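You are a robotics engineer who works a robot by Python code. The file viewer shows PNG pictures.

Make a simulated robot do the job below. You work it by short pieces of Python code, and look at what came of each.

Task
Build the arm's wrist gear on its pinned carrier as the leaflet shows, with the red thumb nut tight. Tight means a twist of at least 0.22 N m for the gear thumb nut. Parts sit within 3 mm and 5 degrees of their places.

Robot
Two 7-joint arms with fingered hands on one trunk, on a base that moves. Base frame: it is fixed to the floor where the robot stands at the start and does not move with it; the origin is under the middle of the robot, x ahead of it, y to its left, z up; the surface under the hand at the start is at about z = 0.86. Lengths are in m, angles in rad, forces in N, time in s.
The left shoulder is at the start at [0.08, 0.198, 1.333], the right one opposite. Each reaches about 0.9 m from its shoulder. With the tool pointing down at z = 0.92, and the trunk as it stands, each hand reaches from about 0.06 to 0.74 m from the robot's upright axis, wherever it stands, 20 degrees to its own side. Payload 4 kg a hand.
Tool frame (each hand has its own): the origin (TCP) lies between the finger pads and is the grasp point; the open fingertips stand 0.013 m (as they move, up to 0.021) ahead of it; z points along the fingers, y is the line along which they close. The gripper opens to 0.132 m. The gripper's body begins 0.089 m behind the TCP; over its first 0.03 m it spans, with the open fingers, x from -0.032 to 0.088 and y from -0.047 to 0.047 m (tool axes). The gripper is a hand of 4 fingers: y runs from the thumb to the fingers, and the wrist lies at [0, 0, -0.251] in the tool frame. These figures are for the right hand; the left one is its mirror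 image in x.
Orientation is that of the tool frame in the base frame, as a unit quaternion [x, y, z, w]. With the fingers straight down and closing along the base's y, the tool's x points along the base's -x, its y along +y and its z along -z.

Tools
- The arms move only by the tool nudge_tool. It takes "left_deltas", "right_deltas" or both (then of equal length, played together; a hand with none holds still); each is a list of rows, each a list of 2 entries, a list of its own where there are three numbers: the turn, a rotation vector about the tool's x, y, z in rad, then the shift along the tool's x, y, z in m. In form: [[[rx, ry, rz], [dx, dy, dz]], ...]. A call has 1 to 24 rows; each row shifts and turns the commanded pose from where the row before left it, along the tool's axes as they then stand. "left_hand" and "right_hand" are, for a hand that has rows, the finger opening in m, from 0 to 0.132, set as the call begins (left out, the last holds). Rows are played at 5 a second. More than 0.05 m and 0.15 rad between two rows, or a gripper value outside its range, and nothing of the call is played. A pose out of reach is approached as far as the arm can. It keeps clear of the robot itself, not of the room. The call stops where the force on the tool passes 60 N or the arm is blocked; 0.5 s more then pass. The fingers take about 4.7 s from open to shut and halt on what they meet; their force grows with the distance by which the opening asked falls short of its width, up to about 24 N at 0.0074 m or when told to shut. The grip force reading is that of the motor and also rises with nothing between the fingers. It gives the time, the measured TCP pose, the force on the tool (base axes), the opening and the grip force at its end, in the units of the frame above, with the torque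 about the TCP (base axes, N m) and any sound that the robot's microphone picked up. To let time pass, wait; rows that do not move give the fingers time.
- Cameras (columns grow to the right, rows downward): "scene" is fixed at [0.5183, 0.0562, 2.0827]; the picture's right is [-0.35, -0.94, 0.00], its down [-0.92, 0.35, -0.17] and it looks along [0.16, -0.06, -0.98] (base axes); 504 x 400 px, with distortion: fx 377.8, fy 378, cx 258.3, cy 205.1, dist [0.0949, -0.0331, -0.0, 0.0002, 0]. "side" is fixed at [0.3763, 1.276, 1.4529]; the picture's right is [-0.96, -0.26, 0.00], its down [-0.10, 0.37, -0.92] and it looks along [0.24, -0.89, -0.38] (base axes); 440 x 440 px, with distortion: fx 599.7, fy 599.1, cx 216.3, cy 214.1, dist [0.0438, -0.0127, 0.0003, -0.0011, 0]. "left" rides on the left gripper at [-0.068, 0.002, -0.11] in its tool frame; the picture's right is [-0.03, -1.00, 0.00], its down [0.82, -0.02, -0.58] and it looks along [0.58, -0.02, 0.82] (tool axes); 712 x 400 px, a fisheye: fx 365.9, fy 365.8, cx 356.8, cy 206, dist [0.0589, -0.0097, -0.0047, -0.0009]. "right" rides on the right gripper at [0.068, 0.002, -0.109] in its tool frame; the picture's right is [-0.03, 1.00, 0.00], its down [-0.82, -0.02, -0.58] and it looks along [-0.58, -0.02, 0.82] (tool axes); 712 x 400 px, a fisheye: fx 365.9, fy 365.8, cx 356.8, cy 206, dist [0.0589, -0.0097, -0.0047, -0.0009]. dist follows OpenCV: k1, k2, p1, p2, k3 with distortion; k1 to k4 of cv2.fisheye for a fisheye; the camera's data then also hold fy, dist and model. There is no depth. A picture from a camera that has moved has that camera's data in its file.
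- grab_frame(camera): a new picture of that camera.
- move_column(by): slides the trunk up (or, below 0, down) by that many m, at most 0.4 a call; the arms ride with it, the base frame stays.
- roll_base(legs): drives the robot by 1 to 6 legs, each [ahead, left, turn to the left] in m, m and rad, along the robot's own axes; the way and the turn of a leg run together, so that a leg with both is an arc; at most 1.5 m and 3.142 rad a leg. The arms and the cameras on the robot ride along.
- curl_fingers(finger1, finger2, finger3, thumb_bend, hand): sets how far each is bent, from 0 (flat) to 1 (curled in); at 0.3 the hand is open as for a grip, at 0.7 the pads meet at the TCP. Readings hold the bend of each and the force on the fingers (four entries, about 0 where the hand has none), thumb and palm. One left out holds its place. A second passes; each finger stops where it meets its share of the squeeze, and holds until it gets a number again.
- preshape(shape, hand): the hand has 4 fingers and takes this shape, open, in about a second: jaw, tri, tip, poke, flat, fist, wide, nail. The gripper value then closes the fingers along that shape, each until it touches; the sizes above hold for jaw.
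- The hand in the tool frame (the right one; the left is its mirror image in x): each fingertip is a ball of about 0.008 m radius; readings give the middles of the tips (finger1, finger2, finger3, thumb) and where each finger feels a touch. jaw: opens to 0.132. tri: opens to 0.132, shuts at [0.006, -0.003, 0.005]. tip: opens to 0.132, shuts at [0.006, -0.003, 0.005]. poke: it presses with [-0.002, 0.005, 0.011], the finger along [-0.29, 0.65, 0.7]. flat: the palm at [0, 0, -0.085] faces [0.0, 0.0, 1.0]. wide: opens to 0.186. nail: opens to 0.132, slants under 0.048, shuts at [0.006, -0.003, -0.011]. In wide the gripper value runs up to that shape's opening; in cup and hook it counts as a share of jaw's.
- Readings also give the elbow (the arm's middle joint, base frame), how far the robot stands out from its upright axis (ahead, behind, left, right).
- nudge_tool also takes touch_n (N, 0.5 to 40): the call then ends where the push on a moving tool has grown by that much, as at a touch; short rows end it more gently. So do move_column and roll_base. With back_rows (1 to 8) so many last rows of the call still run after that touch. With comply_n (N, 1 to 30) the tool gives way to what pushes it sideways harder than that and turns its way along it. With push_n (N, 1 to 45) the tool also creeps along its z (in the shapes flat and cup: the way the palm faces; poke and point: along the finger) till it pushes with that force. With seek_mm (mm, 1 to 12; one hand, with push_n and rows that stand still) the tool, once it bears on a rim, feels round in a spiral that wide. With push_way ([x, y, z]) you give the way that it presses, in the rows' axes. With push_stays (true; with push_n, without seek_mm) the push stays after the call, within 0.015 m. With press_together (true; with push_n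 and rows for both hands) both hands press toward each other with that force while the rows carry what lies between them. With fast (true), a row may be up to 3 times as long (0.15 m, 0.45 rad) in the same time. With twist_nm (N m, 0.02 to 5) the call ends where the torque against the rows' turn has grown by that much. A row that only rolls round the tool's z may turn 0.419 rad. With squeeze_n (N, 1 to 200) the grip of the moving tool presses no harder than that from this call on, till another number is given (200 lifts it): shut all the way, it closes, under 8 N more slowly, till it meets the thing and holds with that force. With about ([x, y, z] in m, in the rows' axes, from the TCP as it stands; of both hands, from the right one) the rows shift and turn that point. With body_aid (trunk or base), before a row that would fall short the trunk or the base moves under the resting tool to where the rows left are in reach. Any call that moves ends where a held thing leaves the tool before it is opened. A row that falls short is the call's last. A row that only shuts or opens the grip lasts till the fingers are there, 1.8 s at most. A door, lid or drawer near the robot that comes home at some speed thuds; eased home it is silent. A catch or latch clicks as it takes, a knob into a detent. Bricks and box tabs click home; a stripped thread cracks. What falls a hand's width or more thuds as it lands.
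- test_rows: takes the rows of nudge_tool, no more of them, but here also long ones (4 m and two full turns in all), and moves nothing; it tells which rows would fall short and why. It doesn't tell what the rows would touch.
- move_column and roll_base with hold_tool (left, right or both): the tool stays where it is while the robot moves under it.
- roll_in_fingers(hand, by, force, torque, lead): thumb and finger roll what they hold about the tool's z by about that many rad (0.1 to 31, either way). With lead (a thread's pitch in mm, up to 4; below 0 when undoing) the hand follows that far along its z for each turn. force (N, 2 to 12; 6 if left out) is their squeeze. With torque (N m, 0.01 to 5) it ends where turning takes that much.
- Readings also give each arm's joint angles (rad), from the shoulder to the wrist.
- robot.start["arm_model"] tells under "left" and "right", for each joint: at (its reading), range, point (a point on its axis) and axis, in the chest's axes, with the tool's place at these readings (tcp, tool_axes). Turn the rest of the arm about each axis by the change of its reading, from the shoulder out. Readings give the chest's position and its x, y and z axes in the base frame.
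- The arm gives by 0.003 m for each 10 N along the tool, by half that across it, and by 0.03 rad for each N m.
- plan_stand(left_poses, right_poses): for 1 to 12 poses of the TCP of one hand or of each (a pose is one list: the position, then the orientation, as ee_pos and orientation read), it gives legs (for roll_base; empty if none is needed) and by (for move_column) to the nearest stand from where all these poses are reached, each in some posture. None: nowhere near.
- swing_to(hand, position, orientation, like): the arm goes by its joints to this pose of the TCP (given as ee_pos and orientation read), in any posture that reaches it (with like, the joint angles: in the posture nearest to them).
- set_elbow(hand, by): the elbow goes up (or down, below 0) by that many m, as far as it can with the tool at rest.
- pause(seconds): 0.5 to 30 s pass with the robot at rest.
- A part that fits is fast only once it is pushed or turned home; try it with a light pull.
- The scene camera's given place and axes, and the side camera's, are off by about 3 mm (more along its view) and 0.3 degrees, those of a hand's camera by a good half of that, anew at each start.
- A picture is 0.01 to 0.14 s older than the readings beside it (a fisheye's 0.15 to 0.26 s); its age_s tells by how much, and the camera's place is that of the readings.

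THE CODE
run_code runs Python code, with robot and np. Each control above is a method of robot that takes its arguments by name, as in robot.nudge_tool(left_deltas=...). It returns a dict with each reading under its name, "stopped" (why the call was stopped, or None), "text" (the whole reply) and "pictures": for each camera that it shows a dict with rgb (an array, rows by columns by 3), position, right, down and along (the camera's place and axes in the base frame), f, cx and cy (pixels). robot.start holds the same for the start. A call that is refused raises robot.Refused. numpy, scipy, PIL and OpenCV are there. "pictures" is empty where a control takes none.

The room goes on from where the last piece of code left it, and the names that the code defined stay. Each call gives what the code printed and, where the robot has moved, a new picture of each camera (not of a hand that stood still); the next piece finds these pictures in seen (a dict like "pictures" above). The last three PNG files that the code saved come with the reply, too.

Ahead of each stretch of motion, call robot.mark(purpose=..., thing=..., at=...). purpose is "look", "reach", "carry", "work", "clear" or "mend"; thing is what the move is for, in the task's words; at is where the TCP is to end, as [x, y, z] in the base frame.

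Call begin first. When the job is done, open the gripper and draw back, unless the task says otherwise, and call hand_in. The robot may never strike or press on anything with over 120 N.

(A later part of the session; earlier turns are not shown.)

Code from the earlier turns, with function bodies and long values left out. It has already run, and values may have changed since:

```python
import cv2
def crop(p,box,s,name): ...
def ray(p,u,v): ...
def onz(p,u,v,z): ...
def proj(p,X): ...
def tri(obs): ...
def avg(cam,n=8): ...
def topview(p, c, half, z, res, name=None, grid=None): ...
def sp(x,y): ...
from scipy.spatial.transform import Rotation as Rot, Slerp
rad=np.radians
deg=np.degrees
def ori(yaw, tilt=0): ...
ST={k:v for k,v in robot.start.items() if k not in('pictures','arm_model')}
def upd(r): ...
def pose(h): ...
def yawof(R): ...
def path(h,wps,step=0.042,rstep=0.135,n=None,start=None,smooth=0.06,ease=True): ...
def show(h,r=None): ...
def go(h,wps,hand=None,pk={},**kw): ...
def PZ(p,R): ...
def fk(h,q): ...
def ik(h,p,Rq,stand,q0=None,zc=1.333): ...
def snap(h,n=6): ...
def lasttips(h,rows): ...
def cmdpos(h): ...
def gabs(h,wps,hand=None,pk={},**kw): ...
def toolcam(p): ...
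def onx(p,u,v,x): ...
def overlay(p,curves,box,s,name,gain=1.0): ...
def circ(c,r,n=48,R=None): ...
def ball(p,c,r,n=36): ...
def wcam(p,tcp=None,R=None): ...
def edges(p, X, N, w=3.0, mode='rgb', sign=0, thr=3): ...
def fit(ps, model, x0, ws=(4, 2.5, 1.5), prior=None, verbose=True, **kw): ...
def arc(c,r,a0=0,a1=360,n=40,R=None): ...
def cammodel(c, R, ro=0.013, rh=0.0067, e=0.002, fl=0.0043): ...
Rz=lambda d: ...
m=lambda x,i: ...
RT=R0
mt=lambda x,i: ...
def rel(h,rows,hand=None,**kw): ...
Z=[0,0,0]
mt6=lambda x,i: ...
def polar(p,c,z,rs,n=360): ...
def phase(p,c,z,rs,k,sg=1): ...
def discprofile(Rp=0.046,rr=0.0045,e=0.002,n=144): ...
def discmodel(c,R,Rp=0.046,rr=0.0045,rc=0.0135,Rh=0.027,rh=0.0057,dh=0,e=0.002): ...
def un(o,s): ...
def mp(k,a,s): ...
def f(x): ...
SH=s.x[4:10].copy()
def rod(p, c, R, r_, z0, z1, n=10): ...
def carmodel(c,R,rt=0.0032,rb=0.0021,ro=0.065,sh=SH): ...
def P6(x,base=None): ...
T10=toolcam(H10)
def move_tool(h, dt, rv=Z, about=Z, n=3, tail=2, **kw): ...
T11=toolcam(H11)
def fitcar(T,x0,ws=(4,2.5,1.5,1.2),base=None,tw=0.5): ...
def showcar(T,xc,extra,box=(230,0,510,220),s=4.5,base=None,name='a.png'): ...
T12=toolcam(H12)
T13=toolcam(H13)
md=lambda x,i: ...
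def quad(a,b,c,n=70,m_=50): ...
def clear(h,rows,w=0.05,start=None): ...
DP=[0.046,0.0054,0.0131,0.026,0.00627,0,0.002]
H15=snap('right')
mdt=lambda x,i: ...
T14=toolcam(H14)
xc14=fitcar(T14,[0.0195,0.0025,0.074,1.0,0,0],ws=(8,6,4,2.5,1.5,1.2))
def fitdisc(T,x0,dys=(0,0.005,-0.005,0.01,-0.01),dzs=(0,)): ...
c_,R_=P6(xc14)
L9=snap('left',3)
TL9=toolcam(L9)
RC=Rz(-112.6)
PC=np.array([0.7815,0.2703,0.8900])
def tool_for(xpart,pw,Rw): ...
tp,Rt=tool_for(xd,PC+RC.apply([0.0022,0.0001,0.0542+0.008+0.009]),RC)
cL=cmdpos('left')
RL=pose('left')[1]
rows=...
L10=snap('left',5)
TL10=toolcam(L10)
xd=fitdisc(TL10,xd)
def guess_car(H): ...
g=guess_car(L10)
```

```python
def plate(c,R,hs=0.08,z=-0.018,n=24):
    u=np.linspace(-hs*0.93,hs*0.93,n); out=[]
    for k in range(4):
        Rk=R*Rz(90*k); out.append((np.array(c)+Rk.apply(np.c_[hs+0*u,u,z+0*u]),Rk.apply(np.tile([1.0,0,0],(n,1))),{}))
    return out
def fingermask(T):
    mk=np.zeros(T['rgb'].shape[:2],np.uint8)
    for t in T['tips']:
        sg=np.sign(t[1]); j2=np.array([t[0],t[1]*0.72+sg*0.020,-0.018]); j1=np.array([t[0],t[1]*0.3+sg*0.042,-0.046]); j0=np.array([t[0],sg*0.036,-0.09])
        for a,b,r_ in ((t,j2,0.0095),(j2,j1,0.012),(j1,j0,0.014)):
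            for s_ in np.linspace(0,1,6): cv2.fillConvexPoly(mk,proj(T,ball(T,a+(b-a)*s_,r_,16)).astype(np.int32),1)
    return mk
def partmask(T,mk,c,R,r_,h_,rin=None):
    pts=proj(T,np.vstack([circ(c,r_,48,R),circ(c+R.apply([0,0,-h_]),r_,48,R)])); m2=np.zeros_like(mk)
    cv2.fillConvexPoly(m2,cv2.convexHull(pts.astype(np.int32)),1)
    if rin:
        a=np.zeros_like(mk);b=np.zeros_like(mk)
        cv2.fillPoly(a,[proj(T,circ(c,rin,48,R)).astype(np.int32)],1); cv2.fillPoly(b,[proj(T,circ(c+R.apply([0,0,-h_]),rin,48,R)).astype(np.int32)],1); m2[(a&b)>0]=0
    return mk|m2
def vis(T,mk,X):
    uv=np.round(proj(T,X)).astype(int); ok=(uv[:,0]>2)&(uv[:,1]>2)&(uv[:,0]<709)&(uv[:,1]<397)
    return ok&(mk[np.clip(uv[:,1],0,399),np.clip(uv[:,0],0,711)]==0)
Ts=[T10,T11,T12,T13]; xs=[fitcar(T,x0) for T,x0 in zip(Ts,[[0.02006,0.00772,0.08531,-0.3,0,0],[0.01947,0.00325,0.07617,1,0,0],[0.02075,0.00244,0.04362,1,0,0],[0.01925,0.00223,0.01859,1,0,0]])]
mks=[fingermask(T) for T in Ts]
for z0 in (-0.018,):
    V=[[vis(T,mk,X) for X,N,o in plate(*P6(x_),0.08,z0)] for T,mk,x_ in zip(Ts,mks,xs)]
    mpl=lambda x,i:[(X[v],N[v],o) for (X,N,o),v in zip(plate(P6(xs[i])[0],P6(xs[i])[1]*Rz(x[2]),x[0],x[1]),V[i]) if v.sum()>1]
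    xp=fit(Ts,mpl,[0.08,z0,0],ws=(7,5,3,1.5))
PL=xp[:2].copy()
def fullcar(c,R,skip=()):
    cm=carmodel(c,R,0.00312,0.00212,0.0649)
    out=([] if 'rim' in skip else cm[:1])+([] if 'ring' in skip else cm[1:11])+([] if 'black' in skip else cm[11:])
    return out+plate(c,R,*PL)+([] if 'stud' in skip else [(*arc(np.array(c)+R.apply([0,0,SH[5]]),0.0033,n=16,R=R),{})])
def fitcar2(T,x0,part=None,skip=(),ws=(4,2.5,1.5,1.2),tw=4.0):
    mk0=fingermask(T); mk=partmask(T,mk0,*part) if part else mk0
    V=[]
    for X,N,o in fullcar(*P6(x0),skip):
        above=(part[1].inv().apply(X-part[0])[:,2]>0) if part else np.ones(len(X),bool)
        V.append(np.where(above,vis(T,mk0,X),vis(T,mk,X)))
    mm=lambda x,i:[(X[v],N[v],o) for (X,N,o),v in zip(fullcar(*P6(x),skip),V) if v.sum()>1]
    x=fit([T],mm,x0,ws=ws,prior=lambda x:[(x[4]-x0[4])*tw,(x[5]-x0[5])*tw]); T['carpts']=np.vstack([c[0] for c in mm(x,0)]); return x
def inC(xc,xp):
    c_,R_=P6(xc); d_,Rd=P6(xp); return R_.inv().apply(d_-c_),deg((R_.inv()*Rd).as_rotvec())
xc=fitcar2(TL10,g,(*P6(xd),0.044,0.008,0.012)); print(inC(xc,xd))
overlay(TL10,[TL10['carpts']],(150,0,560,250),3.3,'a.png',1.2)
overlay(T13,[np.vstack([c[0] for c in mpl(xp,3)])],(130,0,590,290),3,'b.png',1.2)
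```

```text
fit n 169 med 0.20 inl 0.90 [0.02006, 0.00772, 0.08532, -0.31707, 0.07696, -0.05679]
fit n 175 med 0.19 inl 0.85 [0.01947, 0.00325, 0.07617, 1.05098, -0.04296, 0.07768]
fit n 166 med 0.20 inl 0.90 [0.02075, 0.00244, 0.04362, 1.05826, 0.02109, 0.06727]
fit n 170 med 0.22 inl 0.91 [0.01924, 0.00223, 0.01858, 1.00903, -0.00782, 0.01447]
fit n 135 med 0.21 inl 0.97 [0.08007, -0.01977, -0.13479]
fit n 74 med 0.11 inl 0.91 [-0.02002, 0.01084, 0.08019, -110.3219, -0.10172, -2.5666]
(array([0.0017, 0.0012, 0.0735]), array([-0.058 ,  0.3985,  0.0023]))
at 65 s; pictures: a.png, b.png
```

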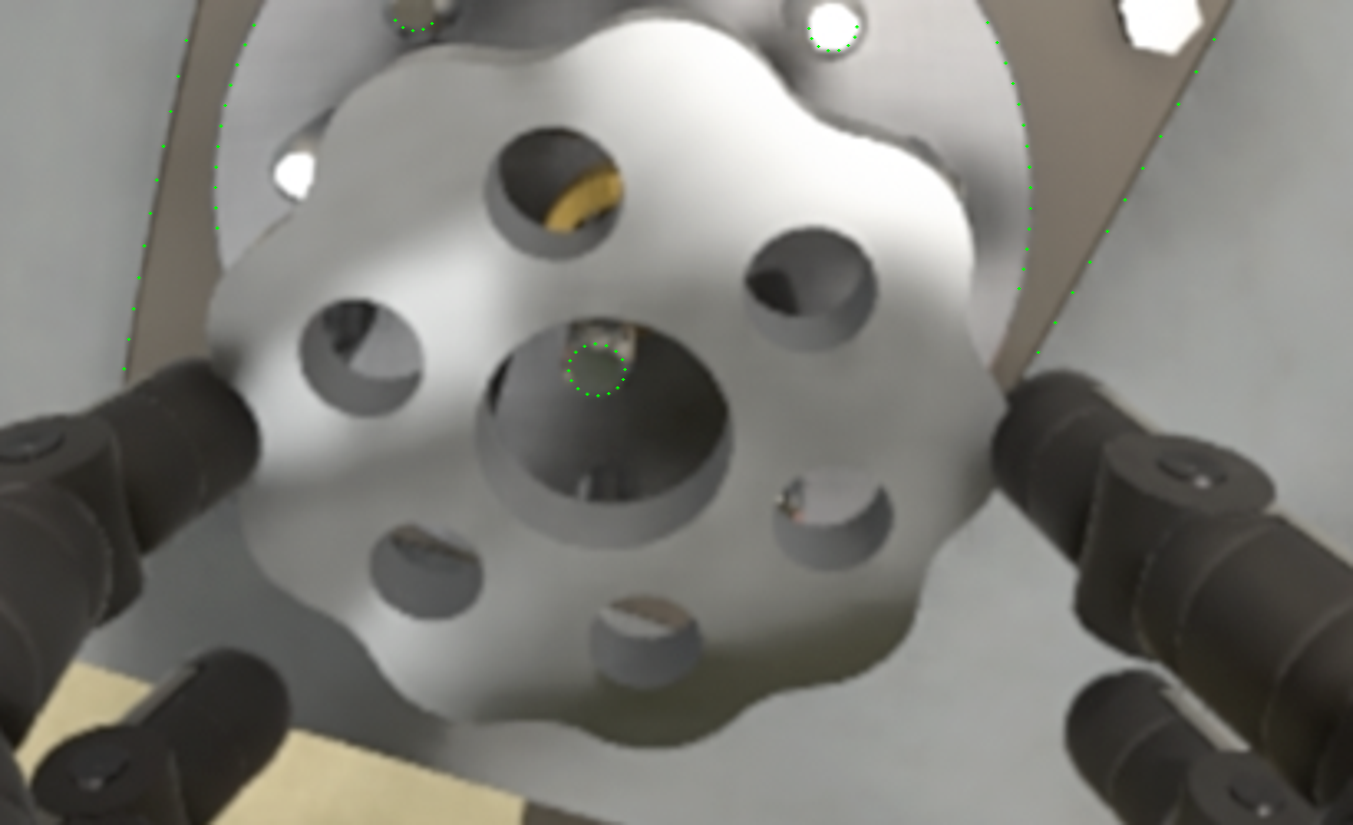

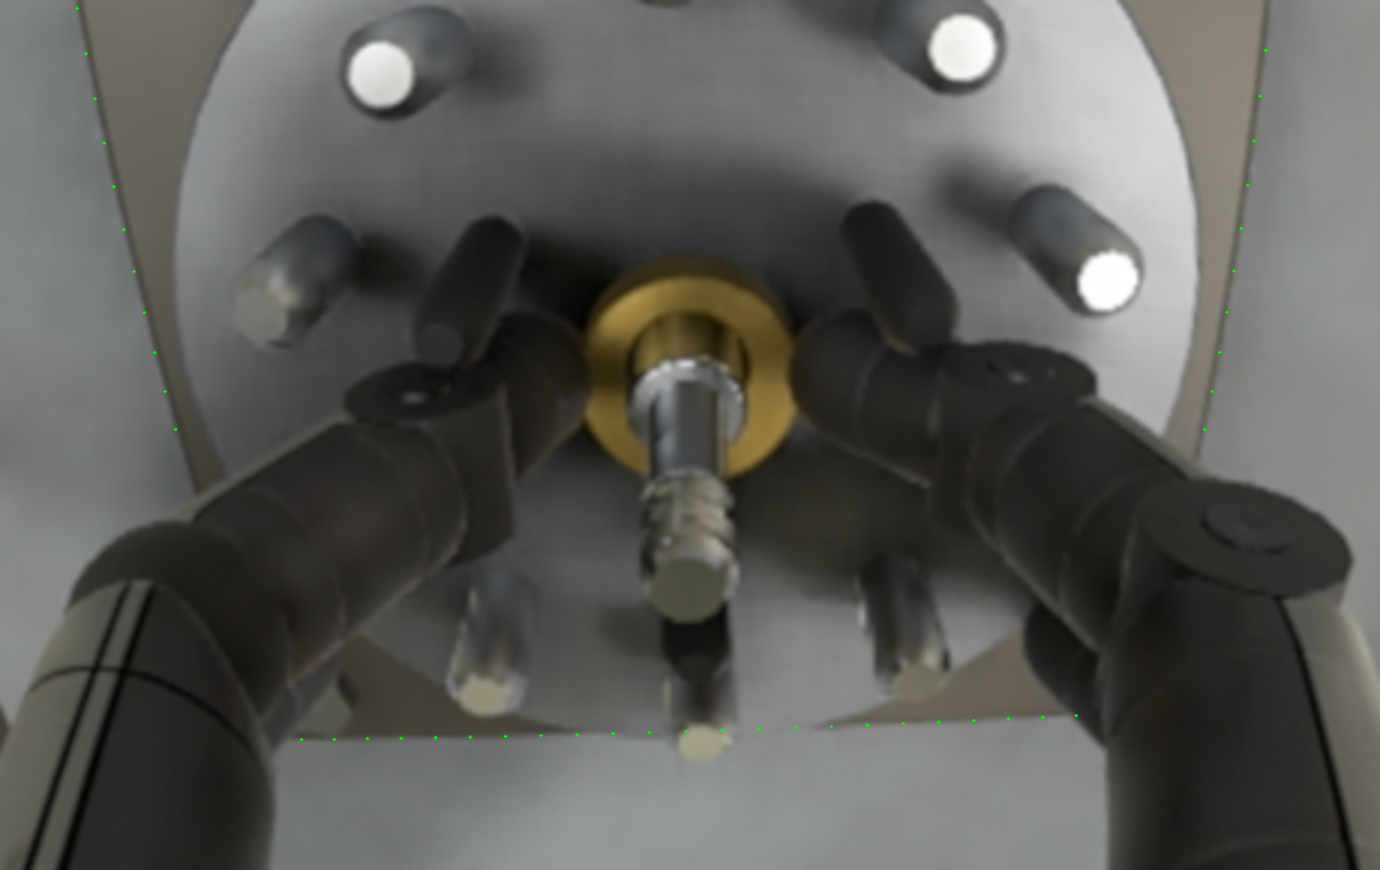

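```python
def descend_rows(xc,xp,target_xy,steps,dyaw=0.0,nlat=1):
    c_,R_=P6(xc); pos,_=inC(xc,xp); lat=np.r_[np.array(target_xy)-pos[:2],0]
    cp=np.array(xp[:3]); Rr=Rot.identity(); t=np.zeros(3); rows=[]; acc=np.zeros(3)
    for i,s_ in enumerate(steps):
        f_=min(1,(i+1)/nlat); acc[2]-=s_
        Rn=Rot.from_rotvec(R_.apply([0,0,rad(dyaw)*f_])); tn=cp+R_.apply(lat*f_+acc)-Rn.apply(cp)
        rows.append([(Rr.inv()*Rn).as_rotvec(),Rr.inv().apply(tn-t)]); Rr,t=Rn,tn
    return rows
r=rel('left',descend_rows(xc,xd,[0.0022,0.0001],[0.005]*6+[0.002]*5+[0,0],nlat=2),touch_n=2.5)
def measure_disc(h,xd,off=np.zeros(6),box=(150,0,560,270)):
    H=snap(h,5); T=toolcam(H); xd=fitdisc(T,xd); g=guess_car(H)
    xc=fitcar2(T,g+off,(*P6(xd),0.0425,0.008,0.012),ws=(6,4,2.5,1.5,1.2)); print('disc in carrier',inC(xc,xd),'off',xc-g)
    overlay(T,[T['carpts'],np.vstack([c[0] for c in mdt(xd,0)])],box,3.3,'a.png',1.2); return H,T,xd,xc
offL=np.array([0.001,-0.0004,0.0015,0,0,0])
L11,TL11,xd,xc=measure_disc('left',xd,offL)
```

```text
left t 67.8 pos [0.7622 0.2592 0.929 ] yaw -2.53 z [-0.0381 -0.0032 -0.9993] F [-0.6, -0.3, -2.7] T [-0.02, 0.0, 0.0] w 0.0767 grip 9.2 ff [9.0, 0.1, 0.0, 0.0, 8.7, 0.0] stop None
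  tips [[-0.018, 0.0526, 0.0054], [0.0181, 0.0553, 0.0059], [0.0186, -0.0553, 0.0046], [-0.0185, -0.0388, 0.0069]] q [-0.475, -0.419, 1.365, 0.976, 2.135, 2.553, -2.161]
   {'left_mean force': [0.4, 0.2, -3.15], 'left_touch': [[-0.0183, 0.0466, 0.0061], None, None, [-0.0185, -0.0349, 0.0069]], 'right_mean force': [0.02, 0.19, 0.02], "left joints allow a turn about the tool's z of": [0.873, -5.411]}
disc 270 [-0.01728, 0.00882, 0.00663, 249.79186, -0.17463, -3.17426]
fit n 128 med 0.19 inl 0.86 [-0.01985, 0.01155, 0.0388, -110.25877, -0.11856, -2.47701]
disc in carrier (array([ 0.0029, -0.0002,  0.0323]), array([0.6348, 0.2937, 0.0501])) off [ 0.0004 -0.0006  0.0006 -0.1794  0.1583 -0.3061]
at 68 s; pictures: scene, left, side, a.png
```

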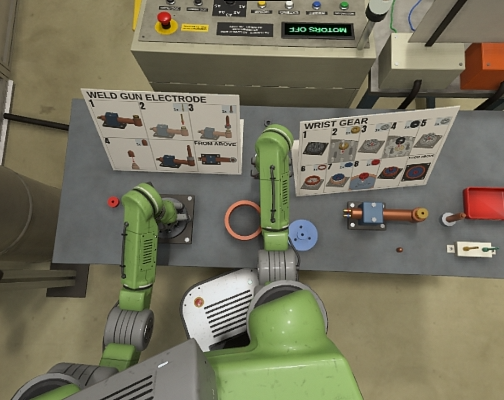

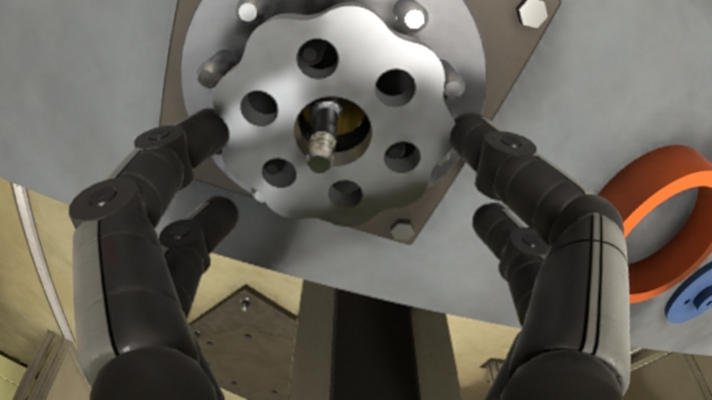

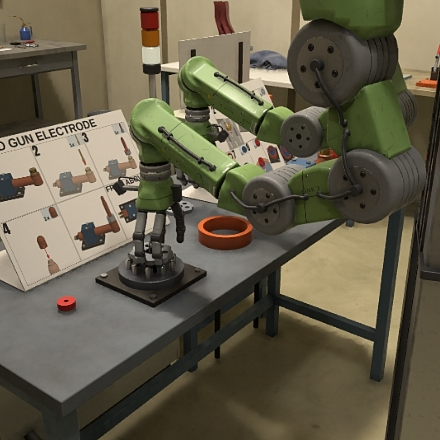

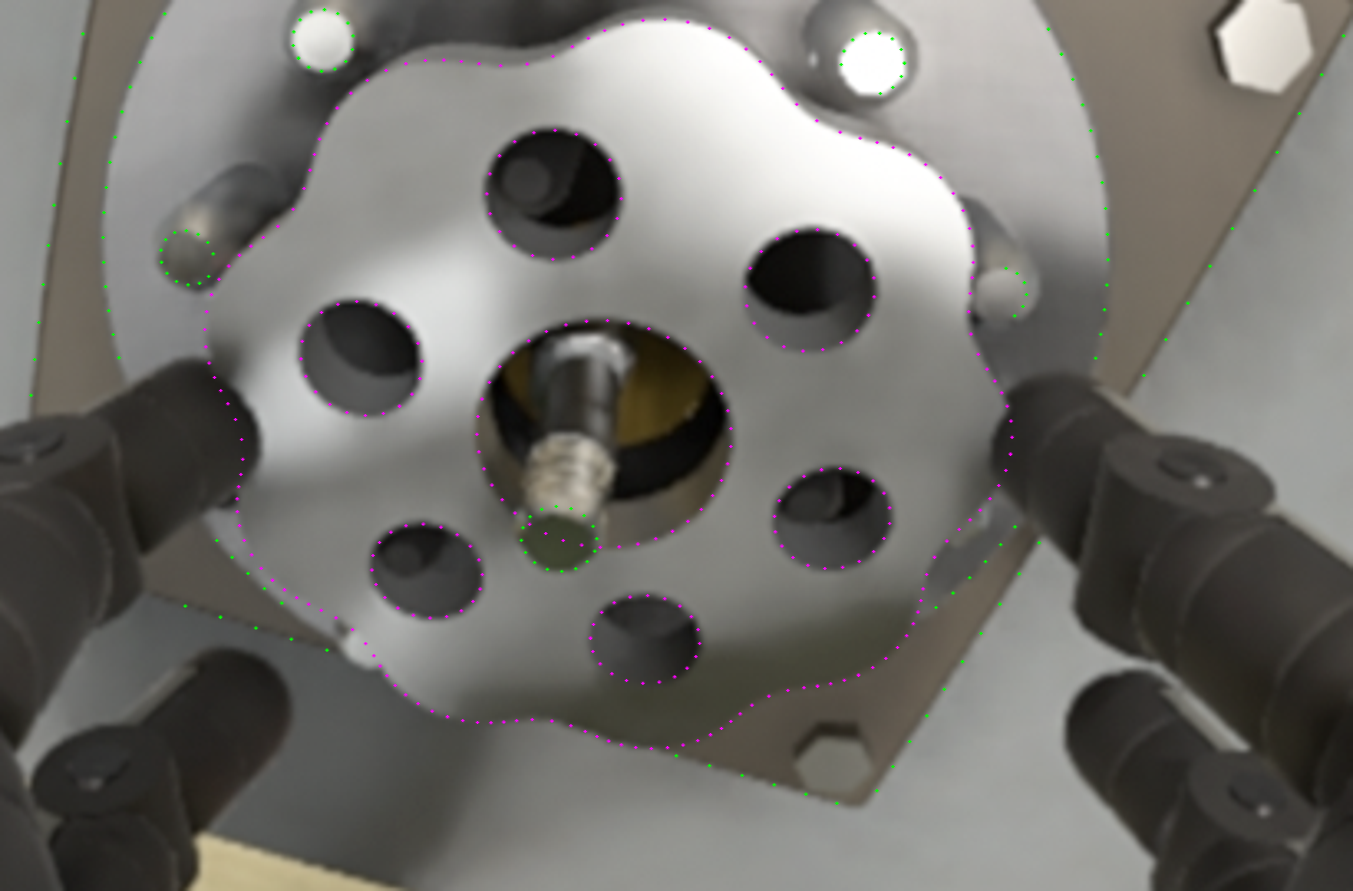

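```python
r=rel('left',descend_rows(xc,xd,[0.0022,0.0002],[0.001]+[0.0016]*8+[0,0],nlat=1),touch_n=2.5)
L12,TL12,xd,xc=measure_disc('left',xd,offL*0.5)
```

```text
left t 70.2 pos [0.763  0.2599 0.9141] yaw -2.29 z [-0.04   -0.0012 -0.9992] F [-1.0, 0.2, -3.0] T [-0.02, 0.03, 0.03] w 0.0767 grip 9.0 ff [9.1, 0.0, 0.0, 0.1, 8.5, 0.0] stop None
  tips [[-0.018, 0.0526, 0.0054], [0.0181, 0.0553, 0.0059], [0.0186, -0.0553, 0.0046], [-0.0185, -0.0388, 0.0069]] q [-0.471, -0.401, 1.306, 0.997, 2.171, 2.506, -2.128]
   {'left_mean force': [-0.49, 0.51, -2.66], 'left_touch': [[-0.0186, 0.0471, 0.0067], None, None, [-0.018, -0.0336, 0.0072]], 'right_mean force': [-0.17, 0.57, -0.11], "left joints allow a turn about the tool's z of": [1.047, -5.411]}
disc 269 [-0.01713, 0.00892, 0.00665, 249.70504, -0.15588, -2.49691]
fit n 212 med 0.21 inl 0.82 [-0.018, 0.01101, 0.02456, -110.34211, -0.02512, -2.57356]
disc in carrier (array([0.002 , 0.0007, 0.0179]), array([-0.1173,  0.096 ,  0.0442])) off [ 0.001  -0.0002  0.0012 -0.0336  0.1352 -0.2852]
at 70 s; pictures: scene, left, side, a.png
```

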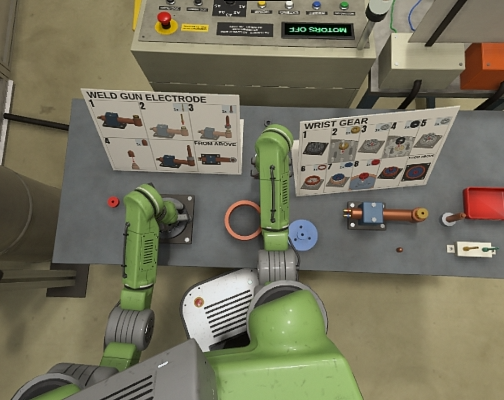

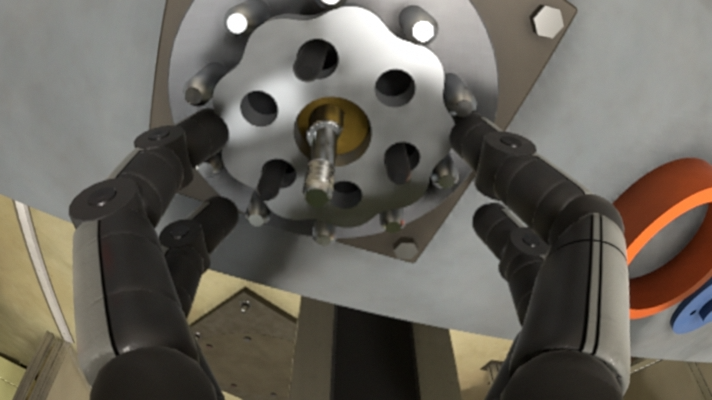

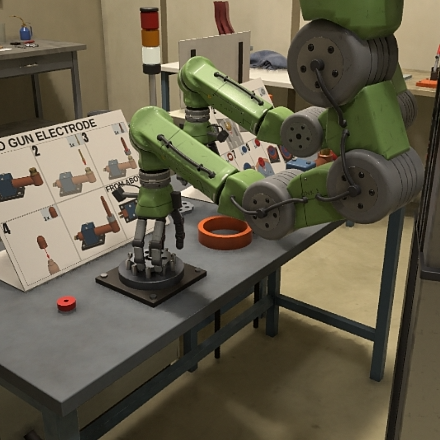

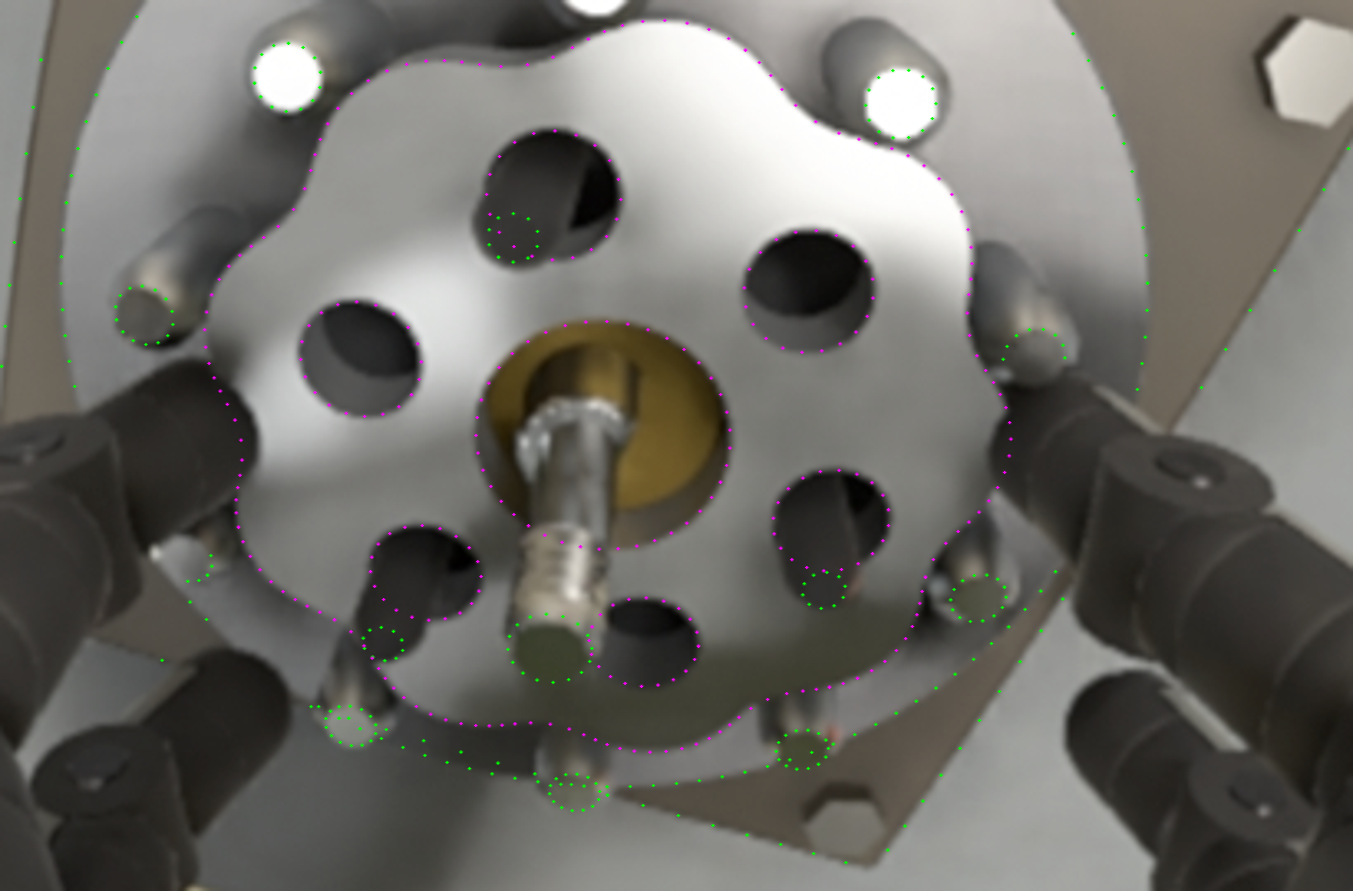

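```python
r=rel('left',descend_rows(xc,xd,[0.0022,0.0002],[0.0005]+[0.001]*12,nlat=1),touch_n=4)
L13,TL13,xd,xc=measure_disc('left',xd,offL*0.7,(150,0,560,290))
```

```text
left t 73.2 pos [0.7619 0.2597 0.906 ] yaw -2.41 z [-0.038  -0.0012 -0.9993] F [0.0, 0.7, -2.0] T [0.01, 0.01, -0.03] w 0.0767 grip 8.3 ff [9.0, 0.0, 0.0, 0.0, 8.3, 0.1] stop stopped in row 13 (left hand): the force on the tool changed by as much as was asked; the commanded pose now lies on the row's line, as far along as the tool got
  tips [[-0.018, 0.0526, 0.0054], [0.0181, 0.0553, 0.0059], [0.0186, -0.0553, 0.0046], [-0.0185, -0.0388, 0.0069]] q [-0.473, -0.4, 1.272, 1.014, 2.194, 2.477, -2.103]
   {'left_touch': [[-0.0191, 0.0482, 0.0066], None, None, [-0.0179, -0.0325, 0.0067]], "left joints allow a turn about the tool's z of": [1.047, -5.411], 'stopped in row 13 (left hand)': "the force on the tool changed by as much as was asked; the commanded pose now lies on the row's line, as far along as the tool got"}
disc 234 [-0.01719, 0.00902, 0.00615, 249.76892, -0.29652, -2.61011]
fit n 210 med 0.30 inl 0.76 [-0.01851, 0.01069, 0.01567, -110.37197, -0.02692, -2.44889]
disc in carrier (array([ 0.0019, -0.0003,  0.0096]), array([0.0577, 0.3087, 0.1352])) off [ 0.0012 -0.0008  0.0004 -0.178   0.1333 -0.2753]
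at 73 s; pictures: scene, left, side, a.png
```

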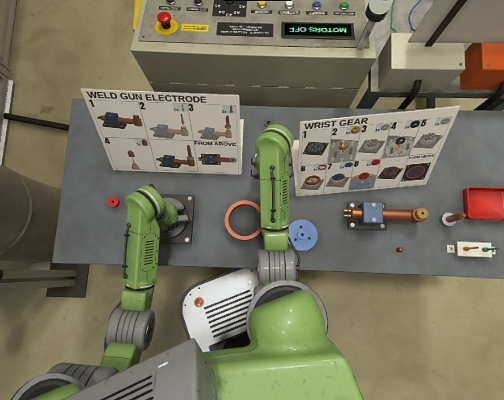

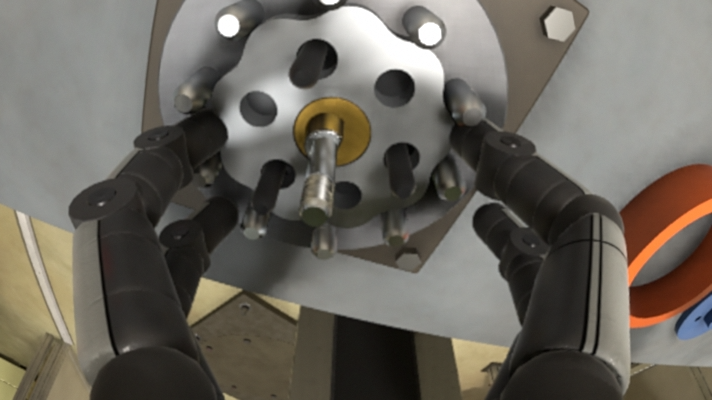

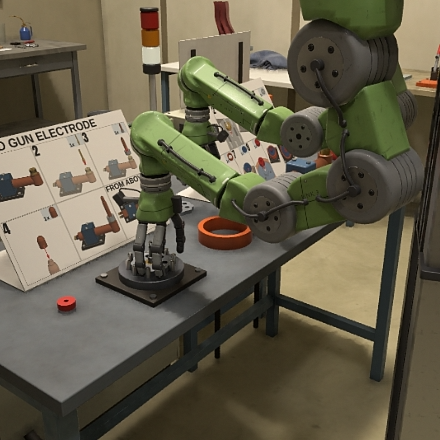

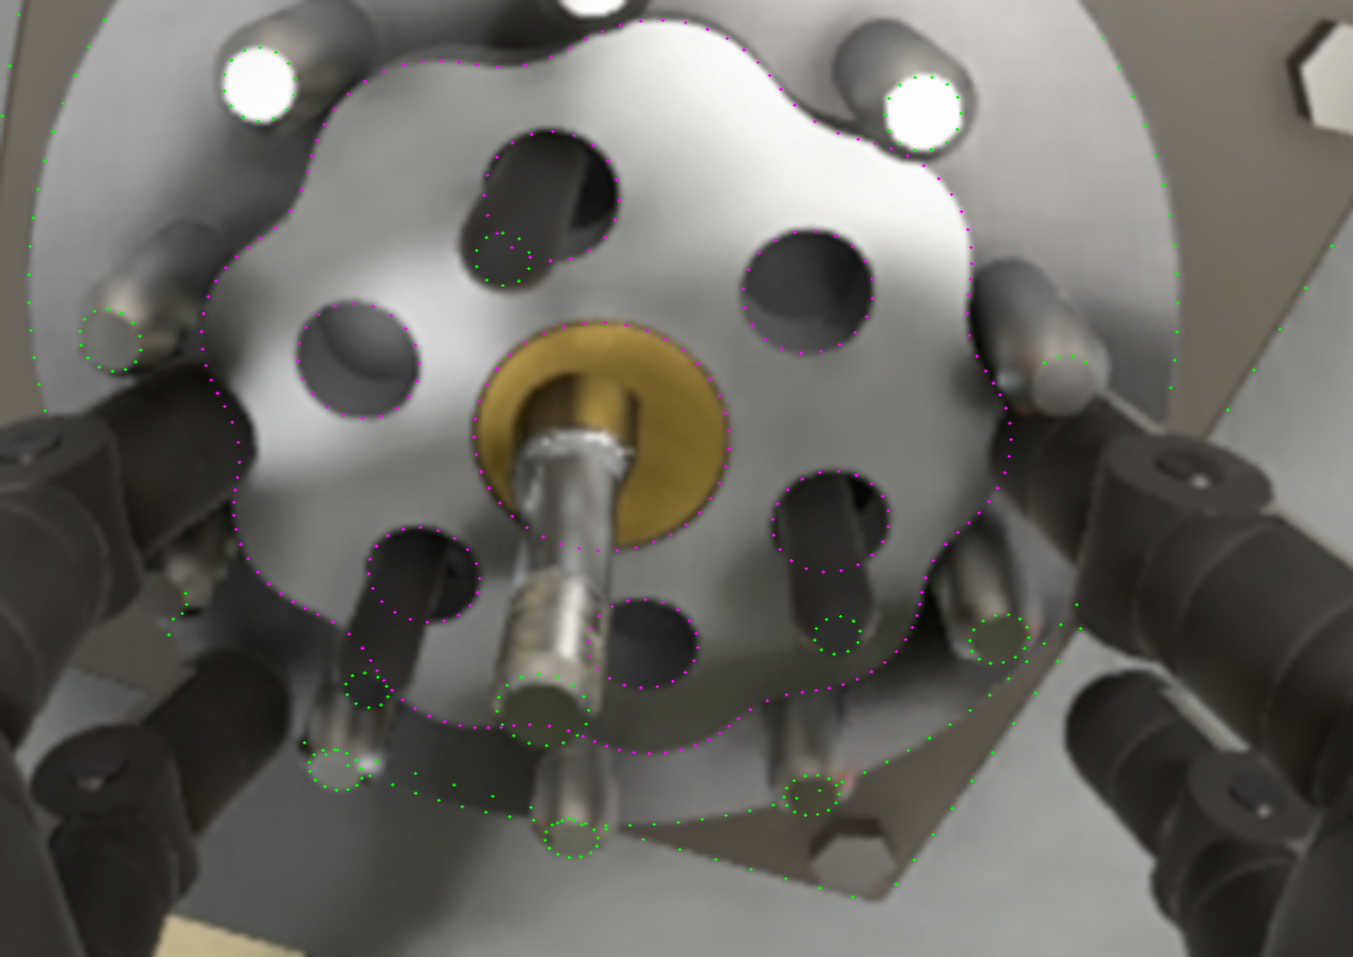

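```python
robot.mark(purpose='clear',thing='first lobed disc',at=[0.762,0.260,0.965])
r=upd(robot.curl_fingers(finger1=0.36,thumb_bend=0.43,hand='left')); show('left',r)
if max(ST['left_finger forces'])<1.5:
    up=pose('left')[1].inv().apply([0,0,1.0])
    r=rel('left',[[Z,up*k] for k in (0.006,0.012,0.02,0.021)]+[[Z,Z]])
    L14=snap('left',5); TL14=toolcam(L14); g=guess_car(L14); xc=fitcar2(TL14,g+offL,ws=(6,4,2.5,1.5,1.2))
    c_,R_=P6(xc); x0=np.r_[c_+R_.apply([0.002,0,0.008]),xc[3:]]; xd1=fit([TL14],mdt,x0,ws=(2.5,1.5,1.2)); print(inC(xc,xd1))
    overlay(TL14,[],(190,0,500,190),4.2,'a.png',1.2)
W15=wcam(H15); g=onz(W15,378,190,0.869)
mdw=lambda x,i:discmodel(x[:3],Rz(x[3]),*DP)
xB=fit([W15],mdw,[g[0],g[1],0.869,63.5])
g=onz(W15,376.3,319,0.869); print(g); topview(W15,g,0.025,0.869,0.00007,'b.png',0.01)
```

```text
left t 74.4 pos [0.7611 0.26   0.9061] yaw -2.41 z [-0.038  -0.0012 -0.9993] F [0.4, -0.4, 0.3] T [-0.01, 0.01, 0.0] w 0.1011 grip 0.1 ff [0.0, 0.0, 0.0, 0.0, 0.0, 0.0] stop None
  tips [[-0.0183, 0.0641, 0.0052], [0.0181, 0.0553, 0.0059], [0.0186, -0.0553, 0.0046], [-0.0187, -0.052, 0.0068]] q [-0.473, -0.403, 1.272, 1.016, 2.194, 2.477, -2.103]
   {'left_mean force': [-0.05, -0.21, -0.03], 'right_mean force': [-0.11, -0.05, -0.22]}
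left t 75.6 pos [0.7619 0.2593 0.965 ] yaw -2.52 z [-0.036   0.0008 -0.9994] F [0.0, -1.1, -0.6] T [0.04, 0.01, -0.05] w 0.1015 grip 0.1 ff [0.0, 0.0, 0.0, 0.0, 0.1, 0.0] stop None
  tips [[-0.0183, 0.0641, 0.0052], [0.0181, 0.0553, 0.0059], [0.0186, -0.0553, 0.0046], [-0.0187, -0.052, 0.0068]] q [-0.471, -0.442, 1.515, 0.894, 2.047, 2.66, -2.251]
   {"left joints allow a turn about the tool's z of": [0.873, -5.411]}
fit n 278 med 0.24 inl 0.86 [-0.01996, 0.01167, 0.07032, -110.29791, -0.18672, -2.22832]
fit n 260 med 0.22 inl 0.89 [-0.01874, 0.01011, 0.0607, -110.21212, -0.15517, -2.38593]
(array([ 0.0017, -0.0003,  0.0097]), array([0.1588, 0.025 , 0.0867]))
fit n 288 med 0.20 inl 0.98 [0.84783, -0.0959, 0.87137, 63.35129]
[ 0.9713 -0.1467  0.869 ]
at 76 s; pictures: scene, left, side, a.png, b.png
```

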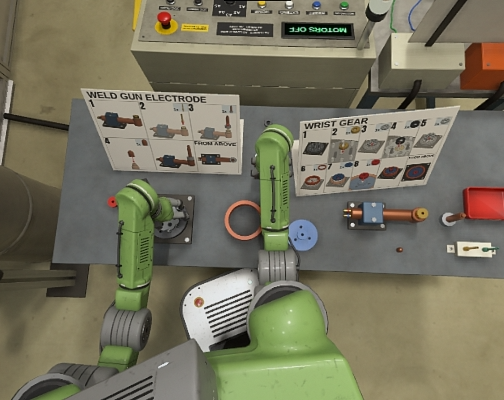

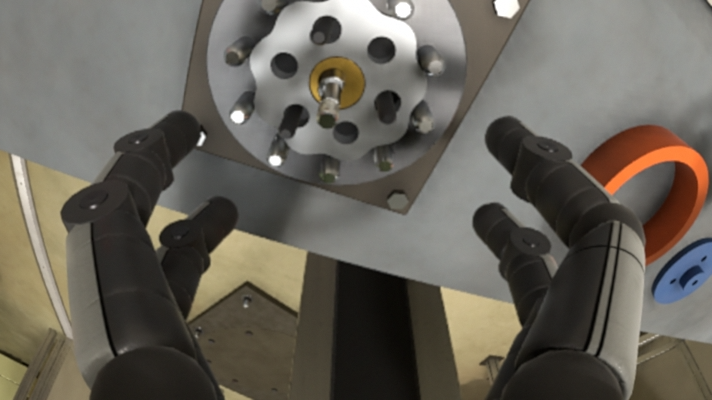

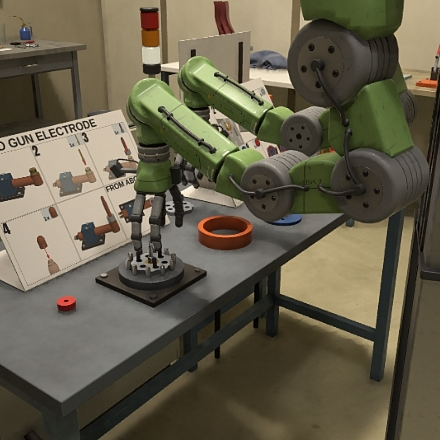

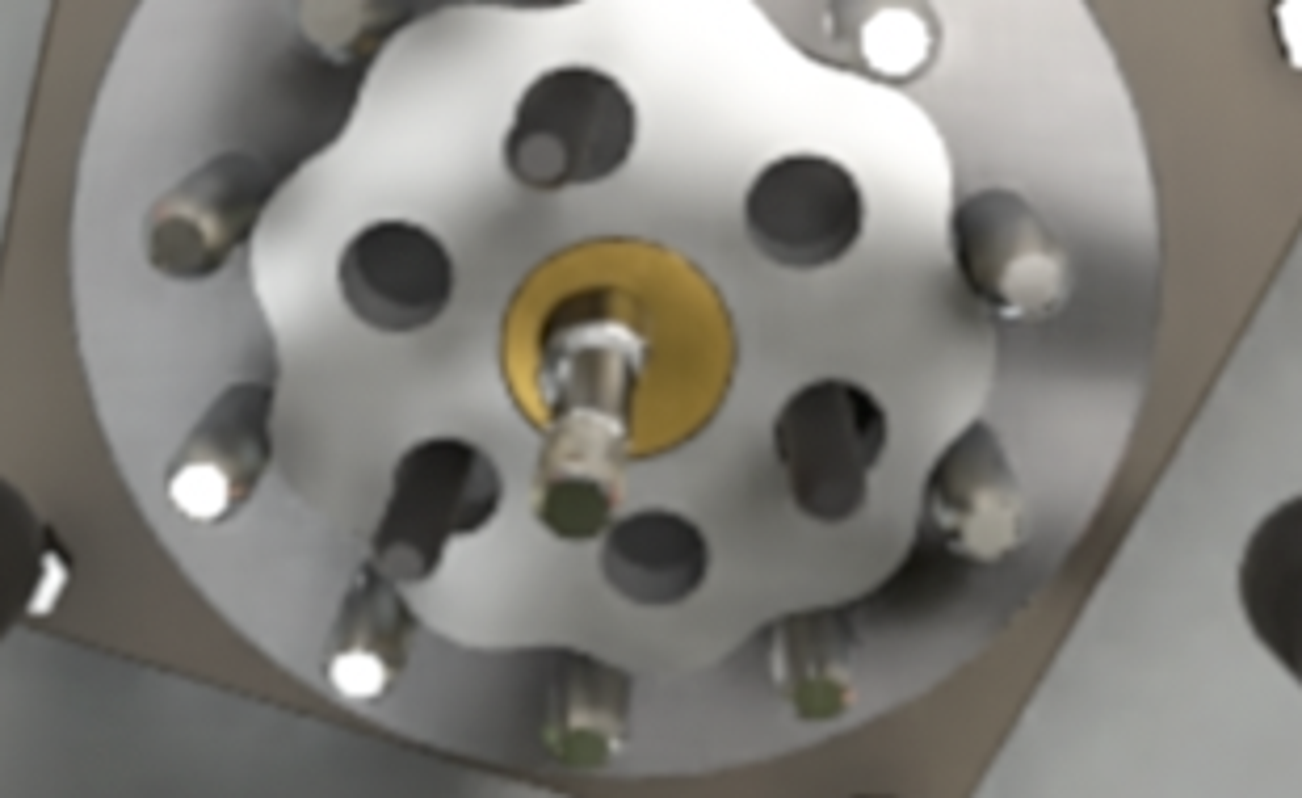

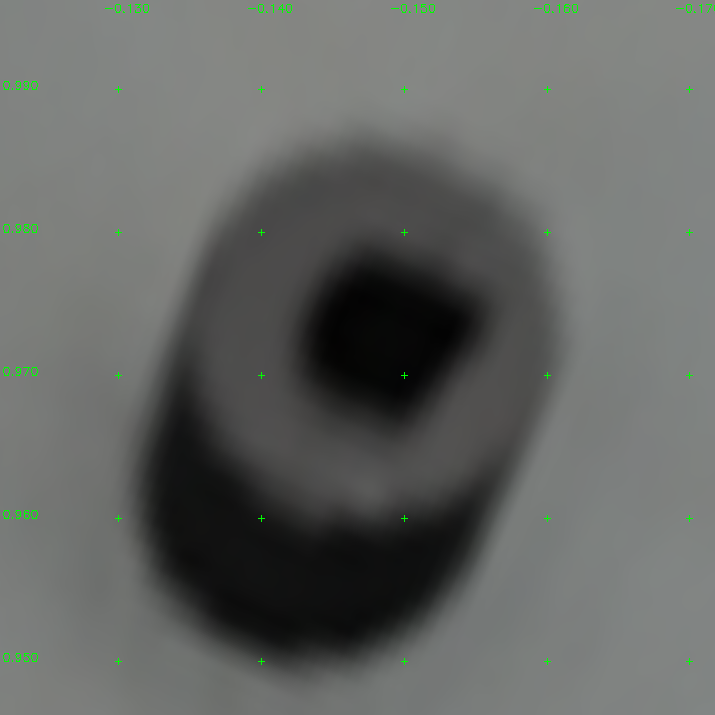

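```python
cR=cmdpos('right'); RR=pose('right')[1]; cL=cmdpos('left'); RL=pose('left')[1]
tB=np.array([0.9715,-0.147,0.905])-ori(-4).apply([0.018,0,0])
rR=path('right',[([0.86,-0.100,0.94],ori(-19)),([0.93,-0.128,0.922],ori(-12)),(tB,ori(-4))],start=(cR,RR),n=12,smooth=0.1)
clear('right',rR,0.042)
rL=path('left',[([0.80,0.37,0.968],ori(55)),([0.865,0.475,0.955],ori(120))],start=(cL,RL),rstep=0.14,smooth=0.15)
clear('left',rL,0.1); print(len(rL))
rR=rR+[[Z,Z]]*(len(rL)-len(rR))
print(robot.test_rows(left_deltas=rL,right_deltas=rR)['text'])
for uv in [(191,10),(279,270),(516,118),(467,318)]: print(onz(W15,*uv,0.862))
```

```text
18fi 22fi 23bo 26bo 28fi 27fi 27bo 31bo 35wr 35wr 34fo 33fo
149fi 145fi 142fi 139fi 137fi 135fi 134fi 133fi 133fi 132fi 128fi 125fi 123fi 122fi 125fi 132fi 136fi
17
every row is in reach
left fingertips at the last pose, as now bent (base frame): [[0.8, 0.459, 0.949], [0.826, 0.432, 0.949], [0.921, 0.487, 0.948], [0.9, 0.518, 0.947]]
right fingertips at the last pose, as now bent (base frame): [[0.973, -0.118, 0.901], [1.009, -0.12, 0.901], [1.005, -0.178, 0.901], [0.969, -0.176, 0.901]]
[ 0.7007 -0.1446  0.862 ]
[ 0.8902 -0.1971  0.862 ]
[0.8376 0.002  0.862 ]
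[ 1.0172 -0.0734  0.862 ]
at 76 s; pictures: scene, side
```

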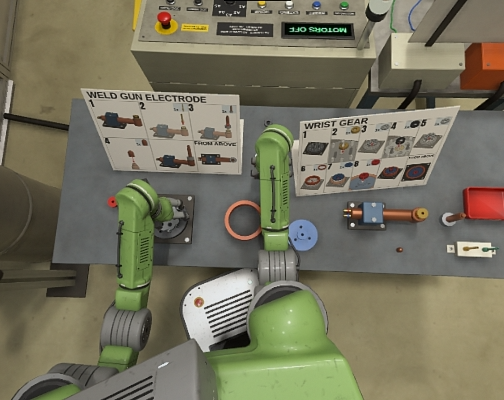

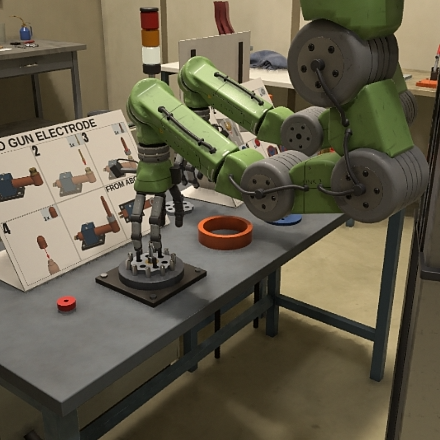

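```python
rL=path('left',[([0.80,0.37,0.976],ori(55)),([0.865,0.475,0.955],ori(120))],start=(cL,RL),rstep=0.14,smooth=0.15)
robot.mark(purpose='reach',thing='black cam',at=[tB[0],tB[1],0.875])
r=upd(robot.nudge_tool(left_deltas=rL,right_deltas=rR,left_hand=0.055)); show('right',r); show('left')
H16=snap('right',8); T16=toolcam(H16); L15=snap('left')
overlay(T16,[],(270,30,450,170),6,'a.png',1.5)
```

```text
right t 80.1 pos [ 0.9898 -0.149   0.9051] yaw -4.01 z [-0.0021 -0.0039 -1.    ] F [-0.1, 0.5, -0.7] T [-0.01, -0.04, -0.02] w 0.0421 grip 0.0 ff [0.1, 0.0, 0.0, 0.0, 0.1, 0.0] stop None
  tips [[0.018, 0.0291, 0.0054], [-0.0174, 0.0293, 0.0052], [-0.018, -0.0296, 0.0048], [0.0178, -0.0291, 0.0042]] q [0.326, 0.777, 0.384, 0.463, 0.651, -1.986, -1.171]
   {"left joints allow a turn about the tool's z of": [2.618, -3.84], "right joints allow a turn about the tool's z of": [4.189, -1.92]}
left t 80.1 pos [0.8643 0.4754 0.9527] yaw 119.84 z [-0.0072 -0.0005 -1.    ] F [0.5, 0.2, 0.3] T [0.02, 0.01, -0.02] w 0.0537 grip 0.2 ff [0.1, 0.1, 0.0, 0.0, 0.0, 0.1] stop None
  tips [[-0.0183, 0.0345, 0.0052], [0.0187, 0.0346, 0.005], [0.0185, -0.0349, 0.0056], [-0.0192, -0.0352, 0.0063]] q [0.087, -0.113, 1.203, 0.883, 2.075, 2.606, -0.637]
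at 80 s; pictures: scene, right, left, side, a.png
```

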